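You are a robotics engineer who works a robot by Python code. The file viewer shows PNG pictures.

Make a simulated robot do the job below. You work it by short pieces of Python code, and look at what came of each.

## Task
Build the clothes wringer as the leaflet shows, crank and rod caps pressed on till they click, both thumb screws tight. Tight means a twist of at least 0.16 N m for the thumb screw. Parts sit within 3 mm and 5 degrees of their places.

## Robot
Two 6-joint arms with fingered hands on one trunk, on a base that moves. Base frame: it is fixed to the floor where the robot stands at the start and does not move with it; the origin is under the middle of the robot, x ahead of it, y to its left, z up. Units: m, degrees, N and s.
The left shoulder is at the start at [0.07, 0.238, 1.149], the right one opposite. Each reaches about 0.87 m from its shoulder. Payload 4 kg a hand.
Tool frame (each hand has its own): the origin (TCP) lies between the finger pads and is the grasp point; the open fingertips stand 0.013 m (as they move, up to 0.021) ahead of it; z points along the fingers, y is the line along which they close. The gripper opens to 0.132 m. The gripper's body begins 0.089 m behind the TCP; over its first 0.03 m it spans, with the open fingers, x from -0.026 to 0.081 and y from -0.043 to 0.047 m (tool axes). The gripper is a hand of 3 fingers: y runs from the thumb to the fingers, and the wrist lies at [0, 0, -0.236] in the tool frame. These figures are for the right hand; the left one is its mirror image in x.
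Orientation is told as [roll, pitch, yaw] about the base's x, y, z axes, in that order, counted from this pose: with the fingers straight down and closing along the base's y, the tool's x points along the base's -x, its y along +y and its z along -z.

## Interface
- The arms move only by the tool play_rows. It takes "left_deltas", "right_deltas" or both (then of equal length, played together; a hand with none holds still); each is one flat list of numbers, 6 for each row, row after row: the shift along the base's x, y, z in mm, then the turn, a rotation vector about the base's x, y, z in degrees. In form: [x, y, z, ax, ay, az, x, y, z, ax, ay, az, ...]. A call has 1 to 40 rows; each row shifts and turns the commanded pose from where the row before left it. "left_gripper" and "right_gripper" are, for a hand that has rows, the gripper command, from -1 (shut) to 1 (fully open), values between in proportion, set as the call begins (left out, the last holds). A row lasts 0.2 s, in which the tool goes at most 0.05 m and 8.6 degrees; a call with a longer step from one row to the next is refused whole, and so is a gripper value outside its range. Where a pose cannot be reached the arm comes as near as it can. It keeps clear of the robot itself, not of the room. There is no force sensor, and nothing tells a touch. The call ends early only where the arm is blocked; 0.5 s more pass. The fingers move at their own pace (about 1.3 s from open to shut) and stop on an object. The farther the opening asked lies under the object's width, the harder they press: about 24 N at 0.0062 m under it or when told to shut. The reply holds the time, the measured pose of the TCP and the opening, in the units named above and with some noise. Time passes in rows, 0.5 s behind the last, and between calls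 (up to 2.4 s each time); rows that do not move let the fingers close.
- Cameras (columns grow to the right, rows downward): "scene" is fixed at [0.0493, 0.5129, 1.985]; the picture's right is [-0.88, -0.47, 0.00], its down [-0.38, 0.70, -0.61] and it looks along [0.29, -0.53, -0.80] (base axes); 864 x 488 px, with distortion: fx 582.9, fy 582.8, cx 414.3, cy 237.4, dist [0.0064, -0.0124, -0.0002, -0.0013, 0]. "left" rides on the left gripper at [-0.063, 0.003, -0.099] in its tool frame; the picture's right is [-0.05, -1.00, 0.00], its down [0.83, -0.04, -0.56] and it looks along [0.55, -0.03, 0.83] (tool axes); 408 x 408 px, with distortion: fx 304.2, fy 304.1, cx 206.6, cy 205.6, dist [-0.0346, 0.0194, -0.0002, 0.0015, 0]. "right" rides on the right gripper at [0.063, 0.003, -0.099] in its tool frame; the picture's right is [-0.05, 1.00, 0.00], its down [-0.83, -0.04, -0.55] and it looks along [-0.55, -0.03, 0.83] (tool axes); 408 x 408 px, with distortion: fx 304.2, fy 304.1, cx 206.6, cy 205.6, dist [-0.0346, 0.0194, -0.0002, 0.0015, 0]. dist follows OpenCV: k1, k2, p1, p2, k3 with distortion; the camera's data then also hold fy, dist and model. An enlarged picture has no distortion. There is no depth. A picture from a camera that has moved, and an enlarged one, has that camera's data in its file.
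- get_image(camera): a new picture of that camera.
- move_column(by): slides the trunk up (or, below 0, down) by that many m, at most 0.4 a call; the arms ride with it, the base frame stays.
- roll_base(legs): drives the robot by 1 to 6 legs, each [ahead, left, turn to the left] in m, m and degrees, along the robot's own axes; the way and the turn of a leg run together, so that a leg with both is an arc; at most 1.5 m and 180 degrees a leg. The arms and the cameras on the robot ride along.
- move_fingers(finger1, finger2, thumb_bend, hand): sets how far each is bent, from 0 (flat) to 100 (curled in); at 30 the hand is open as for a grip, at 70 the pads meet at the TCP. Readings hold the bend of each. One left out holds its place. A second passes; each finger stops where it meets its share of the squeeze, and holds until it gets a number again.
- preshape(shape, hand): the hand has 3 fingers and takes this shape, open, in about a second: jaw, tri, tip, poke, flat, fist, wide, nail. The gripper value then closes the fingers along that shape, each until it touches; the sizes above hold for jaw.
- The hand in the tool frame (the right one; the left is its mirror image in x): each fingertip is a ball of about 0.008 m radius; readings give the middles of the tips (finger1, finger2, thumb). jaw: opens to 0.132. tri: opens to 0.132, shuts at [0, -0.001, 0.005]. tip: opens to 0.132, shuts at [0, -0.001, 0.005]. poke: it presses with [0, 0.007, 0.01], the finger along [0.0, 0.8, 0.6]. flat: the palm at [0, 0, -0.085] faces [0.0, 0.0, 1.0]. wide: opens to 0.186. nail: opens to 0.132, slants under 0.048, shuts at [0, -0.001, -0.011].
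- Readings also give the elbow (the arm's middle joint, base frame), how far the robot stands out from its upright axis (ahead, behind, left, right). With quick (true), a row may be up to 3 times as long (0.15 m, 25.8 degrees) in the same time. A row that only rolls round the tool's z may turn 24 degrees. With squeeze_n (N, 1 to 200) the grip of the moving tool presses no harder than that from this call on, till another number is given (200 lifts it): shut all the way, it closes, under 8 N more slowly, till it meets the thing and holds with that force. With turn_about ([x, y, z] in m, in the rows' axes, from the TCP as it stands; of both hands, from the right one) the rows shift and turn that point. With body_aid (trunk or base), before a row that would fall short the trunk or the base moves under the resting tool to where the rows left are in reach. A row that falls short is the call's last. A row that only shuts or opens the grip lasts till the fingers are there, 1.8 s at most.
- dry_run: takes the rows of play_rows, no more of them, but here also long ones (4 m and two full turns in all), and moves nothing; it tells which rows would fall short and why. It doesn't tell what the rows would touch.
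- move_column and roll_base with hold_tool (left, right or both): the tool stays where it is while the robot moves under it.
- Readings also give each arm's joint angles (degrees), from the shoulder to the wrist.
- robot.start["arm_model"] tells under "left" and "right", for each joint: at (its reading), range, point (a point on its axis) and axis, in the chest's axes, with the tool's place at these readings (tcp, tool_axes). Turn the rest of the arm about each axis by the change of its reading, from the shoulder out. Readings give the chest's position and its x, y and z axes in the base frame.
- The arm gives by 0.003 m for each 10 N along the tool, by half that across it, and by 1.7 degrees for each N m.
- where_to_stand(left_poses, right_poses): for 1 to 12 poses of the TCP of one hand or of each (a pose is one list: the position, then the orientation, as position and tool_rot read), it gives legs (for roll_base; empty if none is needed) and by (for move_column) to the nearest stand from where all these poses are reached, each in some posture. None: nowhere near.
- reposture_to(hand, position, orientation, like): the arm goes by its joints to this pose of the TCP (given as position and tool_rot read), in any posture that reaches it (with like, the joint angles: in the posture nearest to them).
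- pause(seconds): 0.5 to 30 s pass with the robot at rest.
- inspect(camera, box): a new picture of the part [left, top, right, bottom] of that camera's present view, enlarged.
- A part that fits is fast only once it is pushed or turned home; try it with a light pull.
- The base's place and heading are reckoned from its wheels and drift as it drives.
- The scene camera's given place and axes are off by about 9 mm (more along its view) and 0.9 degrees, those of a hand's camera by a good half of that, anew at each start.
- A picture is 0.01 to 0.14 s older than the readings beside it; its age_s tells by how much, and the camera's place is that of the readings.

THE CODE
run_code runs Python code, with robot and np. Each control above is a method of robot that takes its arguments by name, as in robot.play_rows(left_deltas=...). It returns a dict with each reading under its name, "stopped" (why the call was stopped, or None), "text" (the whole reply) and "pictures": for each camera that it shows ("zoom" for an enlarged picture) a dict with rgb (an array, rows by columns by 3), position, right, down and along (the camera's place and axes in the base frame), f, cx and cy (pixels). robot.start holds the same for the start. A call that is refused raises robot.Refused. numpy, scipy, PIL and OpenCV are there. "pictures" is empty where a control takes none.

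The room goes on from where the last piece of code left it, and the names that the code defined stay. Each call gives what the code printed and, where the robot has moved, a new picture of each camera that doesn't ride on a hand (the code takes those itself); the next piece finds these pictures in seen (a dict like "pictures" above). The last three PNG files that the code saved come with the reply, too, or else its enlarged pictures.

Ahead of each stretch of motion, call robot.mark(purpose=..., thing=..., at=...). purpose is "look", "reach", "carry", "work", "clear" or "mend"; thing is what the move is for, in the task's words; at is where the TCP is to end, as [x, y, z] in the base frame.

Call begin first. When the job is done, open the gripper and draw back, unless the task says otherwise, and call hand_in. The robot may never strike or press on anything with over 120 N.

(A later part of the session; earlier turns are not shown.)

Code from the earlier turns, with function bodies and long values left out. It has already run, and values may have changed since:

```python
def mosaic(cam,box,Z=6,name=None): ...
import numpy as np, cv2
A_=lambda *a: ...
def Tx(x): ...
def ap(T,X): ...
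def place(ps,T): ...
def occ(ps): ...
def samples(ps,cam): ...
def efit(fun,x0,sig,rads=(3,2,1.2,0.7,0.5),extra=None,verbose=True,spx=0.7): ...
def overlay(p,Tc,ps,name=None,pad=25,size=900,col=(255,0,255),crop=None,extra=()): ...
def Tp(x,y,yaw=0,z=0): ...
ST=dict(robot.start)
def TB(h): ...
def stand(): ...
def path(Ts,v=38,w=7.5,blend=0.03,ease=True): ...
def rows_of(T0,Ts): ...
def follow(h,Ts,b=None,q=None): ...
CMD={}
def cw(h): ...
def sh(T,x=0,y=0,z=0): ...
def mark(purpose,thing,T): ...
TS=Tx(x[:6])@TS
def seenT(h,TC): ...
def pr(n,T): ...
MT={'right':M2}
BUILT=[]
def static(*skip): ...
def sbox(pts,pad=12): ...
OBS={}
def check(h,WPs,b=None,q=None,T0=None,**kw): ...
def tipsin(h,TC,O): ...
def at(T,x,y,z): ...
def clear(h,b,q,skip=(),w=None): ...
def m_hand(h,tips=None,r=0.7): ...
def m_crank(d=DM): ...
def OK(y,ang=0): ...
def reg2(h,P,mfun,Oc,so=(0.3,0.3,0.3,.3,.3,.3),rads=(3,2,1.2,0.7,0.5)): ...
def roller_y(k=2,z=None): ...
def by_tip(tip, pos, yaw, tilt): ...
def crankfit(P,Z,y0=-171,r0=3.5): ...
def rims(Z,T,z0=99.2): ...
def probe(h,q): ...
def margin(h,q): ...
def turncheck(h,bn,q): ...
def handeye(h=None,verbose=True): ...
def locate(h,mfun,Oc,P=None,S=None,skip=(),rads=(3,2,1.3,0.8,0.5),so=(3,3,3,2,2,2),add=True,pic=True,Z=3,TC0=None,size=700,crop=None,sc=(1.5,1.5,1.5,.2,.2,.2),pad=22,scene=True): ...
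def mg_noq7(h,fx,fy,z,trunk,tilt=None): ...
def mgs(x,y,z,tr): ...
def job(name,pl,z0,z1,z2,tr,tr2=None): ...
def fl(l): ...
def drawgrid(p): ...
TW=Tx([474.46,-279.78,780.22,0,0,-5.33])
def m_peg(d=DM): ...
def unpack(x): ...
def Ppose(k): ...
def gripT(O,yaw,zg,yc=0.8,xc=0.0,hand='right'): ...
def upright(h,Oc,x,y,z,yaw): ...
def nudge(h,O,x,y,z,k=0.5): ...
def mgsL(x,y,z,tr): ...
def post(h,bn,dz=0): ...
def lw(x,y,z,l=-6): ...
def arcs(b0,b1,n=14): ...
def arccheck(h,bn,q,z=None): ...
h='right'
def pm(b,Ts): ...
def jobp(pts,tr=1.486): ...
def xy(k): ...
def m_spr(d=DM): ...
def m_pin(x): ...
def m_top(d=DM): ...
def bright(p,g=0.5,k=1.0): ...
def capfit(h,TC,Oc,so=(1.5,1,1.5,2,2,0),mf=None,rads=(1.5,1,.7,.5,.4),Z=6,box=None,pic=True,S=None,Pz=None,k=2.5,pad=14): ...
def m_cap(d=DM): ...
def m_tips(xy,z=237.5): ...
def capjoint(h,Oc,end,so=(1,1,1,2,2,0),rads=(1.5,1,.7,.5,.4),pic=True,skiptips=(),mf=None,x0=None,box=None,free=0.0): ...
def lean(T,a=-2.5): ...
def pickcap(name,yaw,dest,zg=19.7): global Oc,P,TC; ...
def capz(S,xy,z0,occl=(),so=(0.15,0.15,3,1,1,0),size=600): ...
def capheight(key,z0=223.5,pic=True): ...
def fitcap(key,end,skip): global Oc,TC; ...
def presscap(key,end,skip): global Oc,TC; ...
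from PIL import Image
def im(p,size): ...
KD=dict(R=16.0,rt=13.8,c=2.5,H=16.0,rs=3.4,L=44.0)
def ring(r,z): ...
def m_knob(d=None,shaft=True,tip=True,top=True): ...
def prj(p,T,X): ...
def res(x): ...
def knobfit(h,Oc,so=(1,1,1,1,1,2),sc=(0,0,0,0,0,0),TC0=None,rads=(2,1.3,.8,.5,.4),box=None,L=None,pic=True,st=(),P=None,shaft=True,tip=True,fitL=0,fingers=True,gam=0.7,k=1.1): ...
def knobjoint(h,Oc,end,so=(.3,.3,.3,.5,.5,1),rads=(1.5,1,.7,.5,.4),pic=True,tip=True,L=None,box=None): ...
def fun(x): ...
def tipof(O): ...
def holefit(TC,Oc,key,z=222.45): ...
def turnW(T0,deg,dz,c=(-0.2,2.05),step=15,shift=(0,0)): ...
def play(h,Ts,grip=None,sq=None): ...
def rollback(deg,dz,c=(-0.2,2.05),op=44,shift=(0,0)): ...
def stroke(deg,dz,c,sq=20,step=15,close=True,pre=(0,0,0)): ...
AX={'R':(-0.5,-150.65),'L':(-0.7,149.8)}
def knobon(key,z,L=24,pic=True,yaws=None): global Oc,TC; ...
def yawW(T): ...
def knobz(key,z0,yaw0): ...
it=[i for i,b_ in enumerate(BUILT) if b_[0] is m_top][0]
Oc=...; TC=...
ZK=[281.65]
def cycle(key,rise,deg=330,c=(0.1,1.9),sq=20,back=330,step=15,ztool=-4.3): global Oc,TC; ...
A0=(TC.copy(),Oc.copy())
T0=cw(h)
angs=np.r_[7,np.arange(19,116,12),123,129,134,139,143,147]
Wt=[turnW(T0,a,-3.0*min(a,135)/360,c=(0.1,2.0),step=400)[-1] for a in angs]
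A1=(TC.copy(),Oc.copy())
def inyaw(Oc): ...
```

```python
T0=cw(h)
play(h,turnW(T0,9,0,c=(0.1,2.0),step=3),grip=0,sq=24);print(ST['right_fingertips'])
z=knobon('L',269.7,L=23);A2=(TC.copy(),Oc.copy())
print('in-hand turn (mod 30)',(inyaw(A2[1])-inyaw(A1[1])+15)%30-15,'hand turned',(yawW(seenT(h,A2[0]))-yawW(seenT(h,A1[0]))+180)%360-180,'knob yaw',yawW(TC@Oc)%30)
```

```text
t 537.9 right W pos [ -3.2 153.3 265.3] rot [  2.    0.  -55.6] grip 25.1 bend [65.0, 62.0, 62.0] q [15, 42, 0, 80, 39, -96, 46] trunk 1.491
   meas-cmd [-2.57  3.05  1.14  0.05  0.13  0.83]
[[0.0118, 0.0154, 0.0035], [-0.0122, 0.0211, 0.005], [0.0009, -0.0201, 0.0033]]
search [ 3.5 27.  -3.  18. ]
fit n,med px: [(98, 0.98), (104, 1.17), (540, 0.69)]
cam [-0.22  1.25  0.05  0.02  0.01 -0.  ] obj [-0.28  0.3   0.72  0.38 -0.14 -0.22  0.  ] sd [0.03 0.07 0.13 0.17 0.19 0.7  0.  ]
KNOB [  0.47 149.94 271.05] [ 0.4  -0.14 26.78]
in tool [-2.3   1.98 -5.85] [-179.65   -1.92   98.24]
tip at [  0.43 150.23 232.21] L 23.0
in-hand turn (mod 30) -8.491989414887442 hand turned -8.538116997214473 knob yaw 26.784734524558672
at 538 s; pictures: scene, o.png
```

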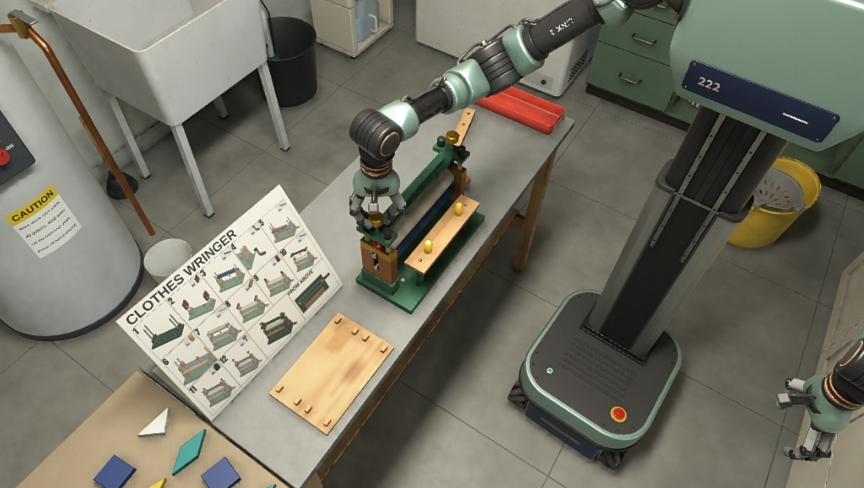

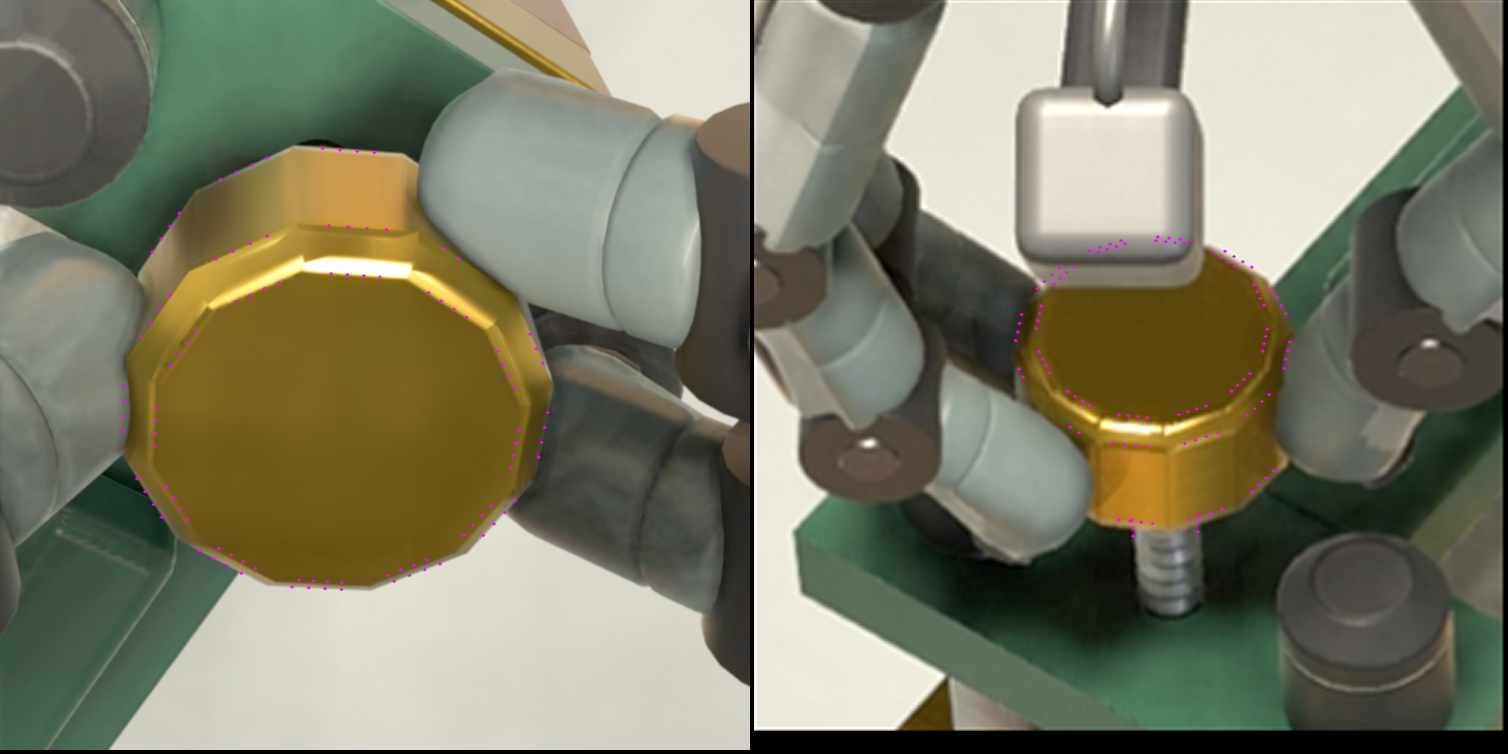

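```python
Tc0=cw(h);pr('cmd',Tc0)
OBS['scrL']=np.array([[0.5,150.5,262,16.],[0.5,150.5,240,5],[0.5,150.5,230,5]])
for tgt in ((-250,110,300),(-270,150,290),(-230,160,300)):
    W=[sh(Tc0,z=38),sh(Tc0,-50,0,44),at(Tc0,*tgt)]
    check(h,W,v=35,blend=0.012)
    Ts=path([TB(h)]+[TW@T for T in W],v=35,blend=0.012);f=follow(h,Ts,None,None);print([(round(a[0]),clear(h,stand(),a[2])[0]) for a in f])
```

```text
cmd [ -0.66 150.22 264.2 ] [177.92   0.12 123.6 ]
rows 10 min margin -5 at row 9 [6, 6, 0, 116, 5, -120, 55] max step 8 end q [6, 6, 0, 116, 5, -120, 55] clearance ((-3, 'fingers', 'scrL'), 0)
[(17, (-3, 'fingers', 'scrL')), (14, (13, 'fingers', 'scrL')), (11, (18, 'fingers', 'scrL')), (8, (26, 'fingers', 'scrL')), (6, (48, 'fingers', 'scrL')), (3, (71, 'fingers', 'capFL')), (0, (96, 'fingers', 'capFL')), (-3, (124, 'fingers', 'capFL')), (-5, (153, 'fingers', 'capFL')), (-5, (168, 'fingers', 'capFL'))]
rows 10 min margin -2 at row 8 [12, 4, 0, 107, 2, -117, 53] max step 8 end q [11, 0, 0, 107, -2, -117, 52] clearance ((-2, 'fingers', 'scrL'), 0)
[(17, (-2, 'fingers', 'scrL')), (14, (14, 'fingers', 'scrL')), (10, (19, 'fingers', 'scrL')), (8, (29, 'fingers', 'scrL')), (5, (55, 'fingers', 'scrL')), (2, (77, 'fingers', 'capFL')), (0, (104, 'fingers', 'capFL')), (-2, (134, 'fingers', 'capFL')), (-2, (166, 'fingers', 'capFL')), (-2, (182, 'fingers', 'capFL'))]
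rows 9 min margin -3 at row 8 [14, 8, 0, 105, 7, -118, 55] max step 7 end q [14, 8, 0, 105, 7, -118, 55] clearance ((-2, 'fingers', 'scrL'), 0)
[(17, (-2, 'fingers', 'scrL')), (14, (14, 'fingers', 'scrL')), (11, (18, 'fingers', 'scrL')), (8, (29, 'fingers', 'scrL')), (5, (54, 'fingers', 'scrL')), (2, (77, 'fingers', 'capFL')), (0, (103, 'fingers', 'capFL')), (-2, (132, 'fingers', 'capFL')), (-3, (147, 'fingers', 'capFL'))]
at 538 s; pictures: none, as the robot has not moved
```

```python
W=[sh(Tc0,z=40),sh(Tc0,30,-35,50),at(Tc0,150,-10,320)]
check(h,W,v=35,blend=0.012)
Ts=[Tc0,Tc0,sh(Tc0,z=8),sh(Tc0,z=22)]+path([sh(Tc0,z=22),sh(Tc0,z=42)]+W[1:],v=35,blend=0.012)
f=follow(h,[TW@T for T in Ts],None,None);print([(round(a[0]),clear(h,stand(),a[2])[0]) for a in f]);print(np.round(np.array(rows_of(TW@Tc0,[TW@T for T in Ts])).reshape(-1,6)[:,:3],0).tolist())
assert min(a[0] for a in f)>5
mark('clear','thumb screw',W[-1])
play(h,Ts,grip=60)
```

```text
rows 9 min margin -99 at row 5 [-7, 71, 0, 87, 70, -81, 51] max step 9 end q [-7, 71, 0, 87, 70, -81, 51] clearance ((-3, 'fingers', 'scrL'), 0)
[(20, (-5, 'fingers', 'scrL')), (20, (-5, 'fingers', 'scrL')), (19, (-4, 'fingers', 'scrL')), (17, (1, 'fingers', 'scrL')), (15, (14, 'fingers', 'scrL')), (18, (26, 'fingers', 'scrL')), (24, (47, 'fingers', 'scrL')), (33, (72, 'fingers', 'top')), (45, (82, 'fingers', 'top')), (-99, (82, 'fingers', 'top')), (-99, (82, 'fingers', 'top')), (-99, (82, 'fingers', 'top'))]
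[[0.0, 0.0, 0.0], [0.0, 0.0, 0.0], [0.0, 0.0, 8.0], [0.0, 0.0, 14.0], [1.0, -2.0, 17.0], [19.0, -26.0, 9.0], [21.0, -27.0, 3.0], [21.0, -26.0, 1.0], [21.0, -26.0, 1.0], [21.0, -26.0, 1.0], [21.0, -26.0, 1.0], [11.0, -13.0, 1.0]]
Traceback (most recent call last):
  File "code304", line 5, in <module>
    assert min(a[0] for a in f)>5
           ^^^^^^^^^^^^^^^^^^^^^^
AssertionError
at 538 s; pictures: none, as the robot has not moved
```

```python
ok=None
for tgt in ((140,10,275),(130,30,275),(125,40,285),(115,50,290)):
    Ts=[Tc0,Tc0,sh(Tc0,z=8),sh(Tc0,z=22)]+path([sh(Tc0,z=22),sh(Tc0,z=40),sh(Tc0,35,-40,44),at(Tc0,*tgt)],v=35,blend=0.012)
    f=follow(h,[TW@T for T in Ts],None,None);print(tgt,[(round(a[0]),clear(h,stand(),a[2])[0][0]) for a in f])
    if min(a[0] for a in f)>10:
        d=robot.dry_run(right_deltas=rows_of(CMD[h],[TW@T for T in Ts]));print(d['text'][:200])
        if d['text'].startswith('every row'): ok=Ts;break
assert ok
mark('clear','thumb screw',ok[-1])
play(h,ok,grip=60)
```

```text
(140, 10, 275) [(20, -5), (20, -5), (19, -4), (17, 1), (16, 13), (19, 21), (24, 38), (30, 54), (37, 57), (44, 67), (43, 78), (39, 86)]
every row is in reach
right fingertips at the last pose, as now bent (base frame): [[0.618, -0.256, 1.053], [0.634, -0.274, 1.052], [0.592, -0.283, 1.053]]
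t 542.5 right W pos [139.    9.1 275.6] rot [  1.9  -0.2 -56.3] grip 59.8 bend [51.0, 52.0, 52.0] q [-29, 85, 0, 78, 90, -59, 40] trunk 1.488
   meas-cmd [-0.98 -0.86  0.64 -0.17  0.1   0.13]
at 542 s; pictures: scene
```

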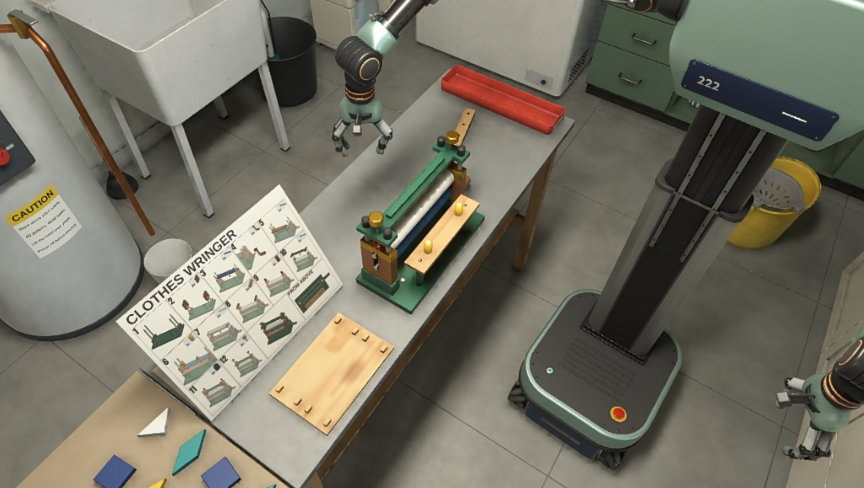

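```python
AX['L']=(0.5,150.2)
a=knobz('L',269.8,26.8);b=knobz('R',269.8,25.3)
for k in ('RL','FL','RR','FR'): capheight(k)
BUILT.append((lambda:m_knob(dict(KD,L=31),tip=False),Tp(0.5,150.2,26.8,269.8)))
S=bright(mosaic('scene',[345,120,495,320],6),0.75,1.25)
im(S,1200).save('a.png')
overlay(S,TS,static(),name='b.png',size=1200,crop=[0,0,S['rgb'].shape[1],S['rgb'].shape[0]])
P=mosaic(h,[0,0,408,408],3);im(bright(P,0.75,1.2),1000).save('c.png')
```

```text
fit n,med px: [(135, 0.45)]
knob L [  0.32 150.1  270.41] [ 0.04  0.   26.99]
[0.13 0.15 0.26 0.28 0.24 2.8 ]
fit n,med px: [(138, 0.37)]
knob R [  -0.6  -150.94  269.25] [-0.06  0.03 25.27]
[0.14 0.15 0.21 0.28 0.24 3.01]
fit n,med px: [(97, 0.5)]
cap [ 27.78 150.42 223.19] [ 0.04 -0.01 -0.  ]
[0.13 0.13 0.34 0.44 0.44 0.  ]
fit n,med px: [(100, 0.36)]
cap [-28.22 150.42 223.18] [ 0.06 -0.07 -0.  ]
[0.12 0.13 0.35 0.44 0.42 0.  ]
fit n,med px: [(98, 0.27)]
cap [  27.88 -149.91  222.88] [ 0.03 -0.01 -0.  ]
[0.12 0.14 0.28 0.46 0.42 0.  ]
fit n,med px: [(98, 0.3)]
cap [ -28.1 -149.9  222.9] [ 0.06 -0.   -0.  ]
[0.12 0.14 0.29 0.46 0.42 0.  ]
at 542 s; pictures: a.png, b.png, c.png
```

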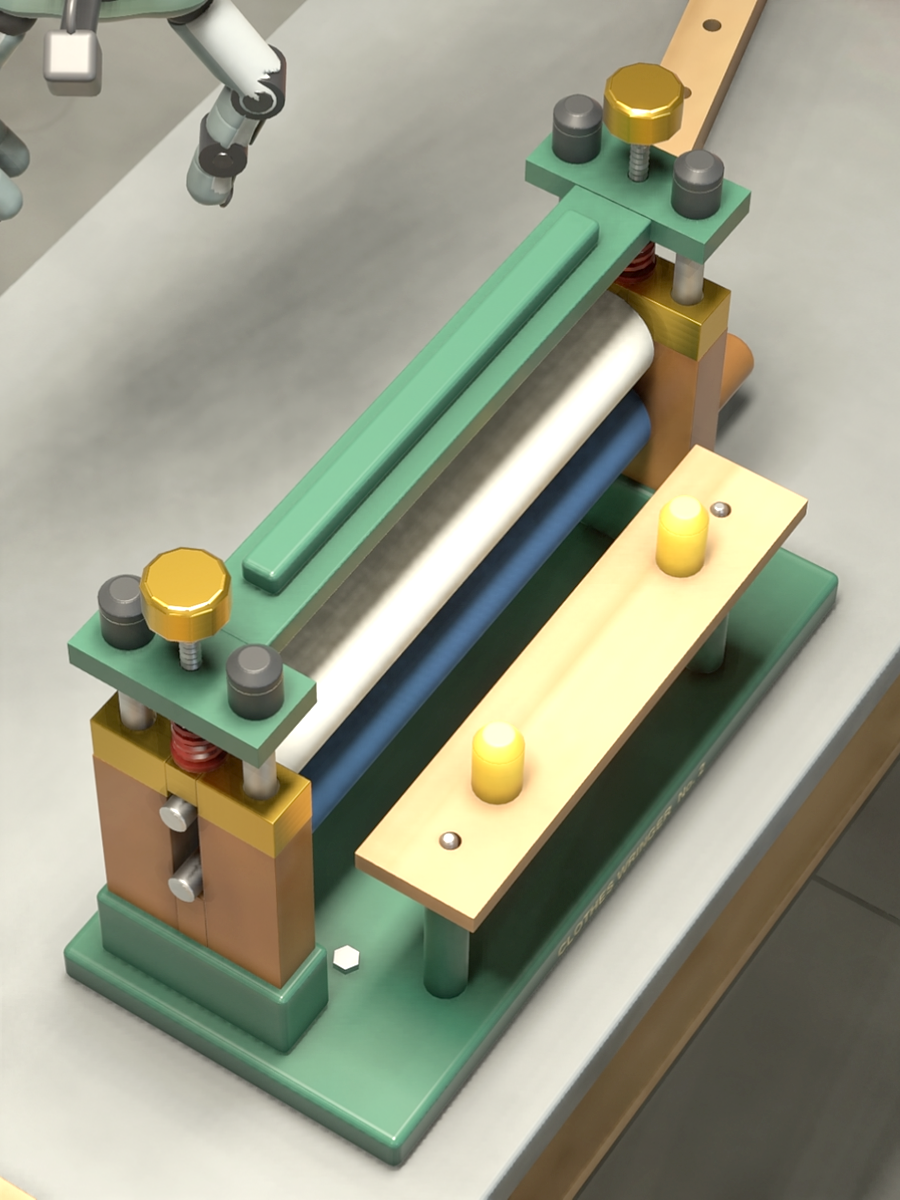

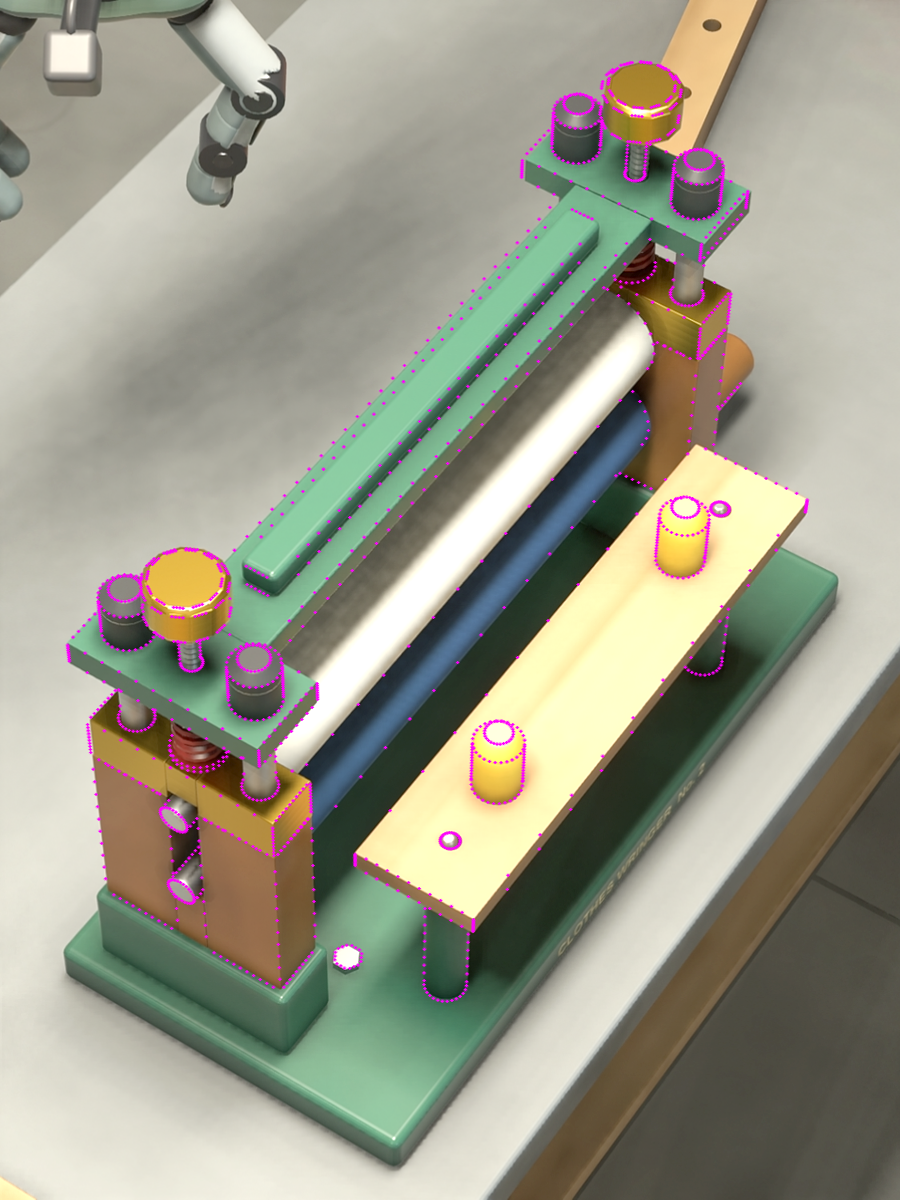

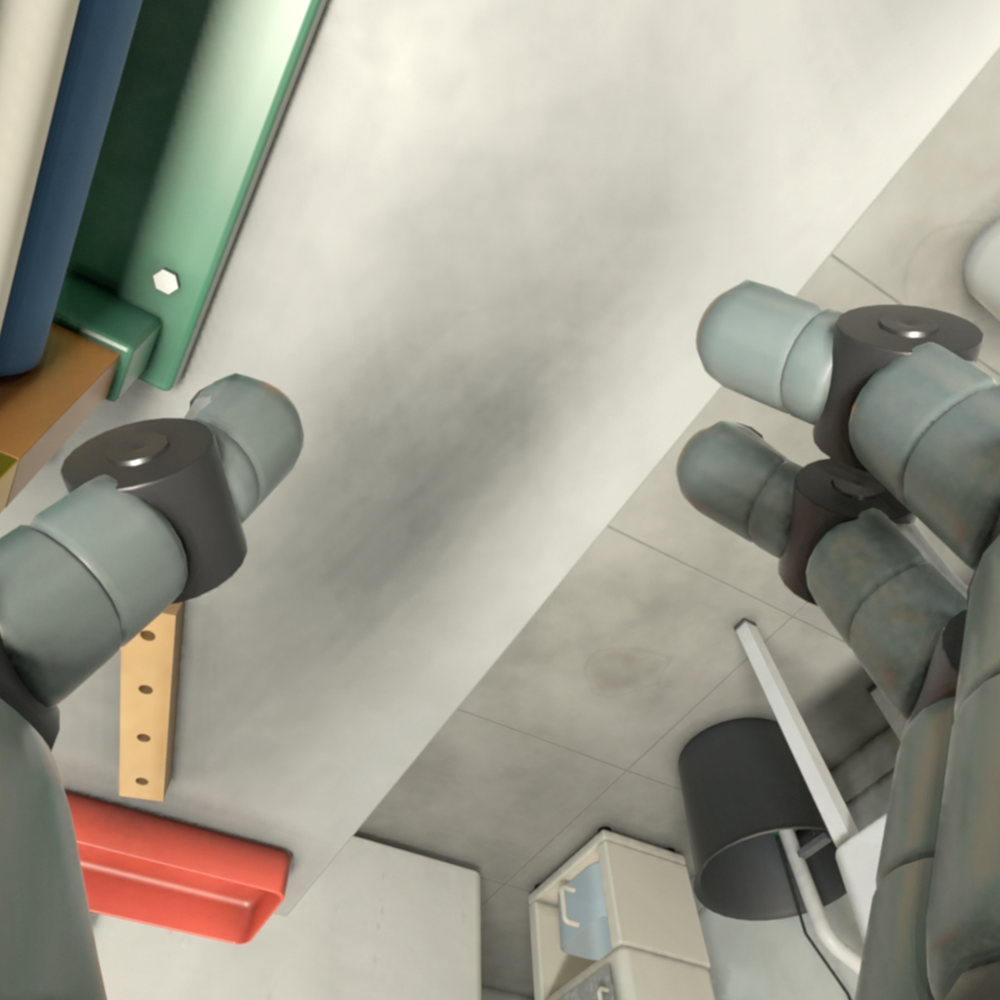

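```python
Tb0=BUILT[it][1]
S=bright(mosaic('scene',sbox(samples(place(m_top(),Tb0),TS[:3,3])[0],6),6),0.7,1.6)
oth=occ([p for i,b_ in enumerate(BUILT) if i>it for p in place(b_[0](),b_[1])])
x,sd=efit(lambda x:[(S,TS,place(m_top(),Tb0@Tx(x))+oth)],np.zeros(6),[2,2,.15,.05,.1,.5],rads=(1.5,1,.7,.5));Tb1=Tb0@Tx(x);pr('top now',Tb1)
AX['L']=tuple(ap(Tb1,A_(0,150,11.3)/1e3)[:2]*1e3);AX['R']=tuple(ap(Tb1,A_(0,-150,11.3)/1e3)[:2]*1e3);print(AX)
a=knobz('L',269.8,26.8);b=knobz('R',269.8,25.3)
s0=robot.start['pictures']['scene']['rgb'];s1=robot.get_image(camera='scene')['pictures']['scene']['rgb']
Image.fromarray(np.vstack([s0,s1])).resize((1296,1464),Image.LANCZOS).save('a.png')
Lf=mosaic('scene',[255,310,298,348],6);im(bright(Lf,0.8,1.1),1000).save('b.png')
```

```text
fit n,med px: [(355, 0.28)]
top now [ -0.22  -0.2  211.13] [ 0.02  0.01 -0.27]
{'R': (np.float64(-0.9353525776323539), np.float64(-150.20136800213967)), 'L': (np.float64(0.4902093560237272), np.float64(149.7952233397275))}
fit n,med px: [(135, 0.43)]
knob L [  0.54 149.82 269.99] [ 0.04 -0.01 26.99]
[0.13 0.15 0.26 0.28 0.24 2.8 ]
fit n,med px: [(138, 0.36)]
knob R [  -1.02 -150.24  270.01] [-0.05 -0.   25.33]
[0.14 0.15 0.21 0.28 0.24 3.01]
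at 542 s; pictures: a.png, b.png
```

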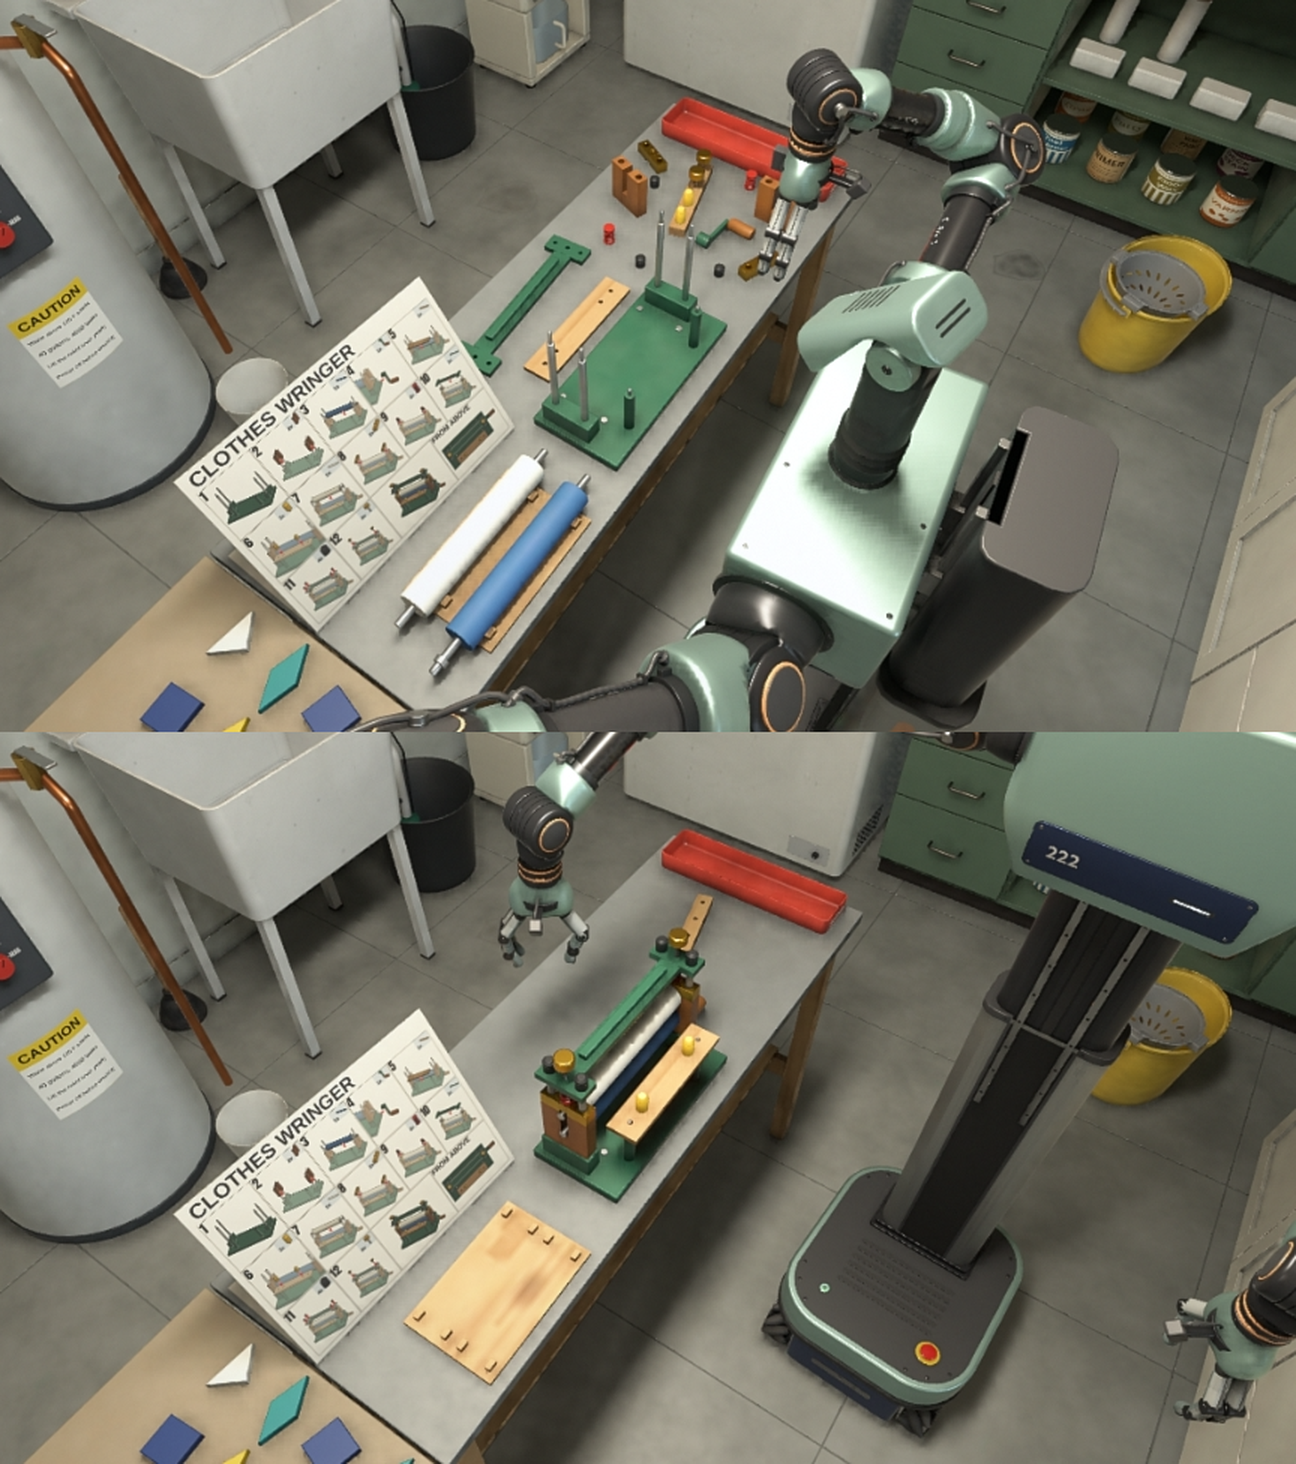

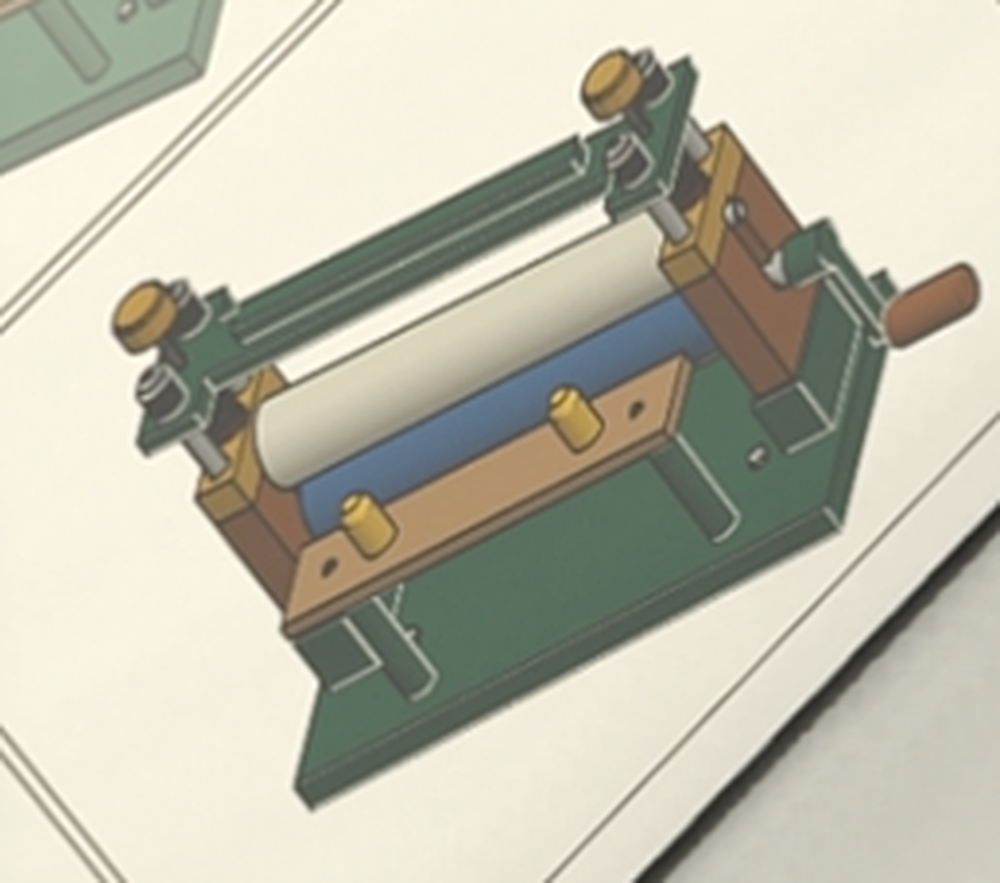

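Request:
hand_in()

```text
Handed in.
```

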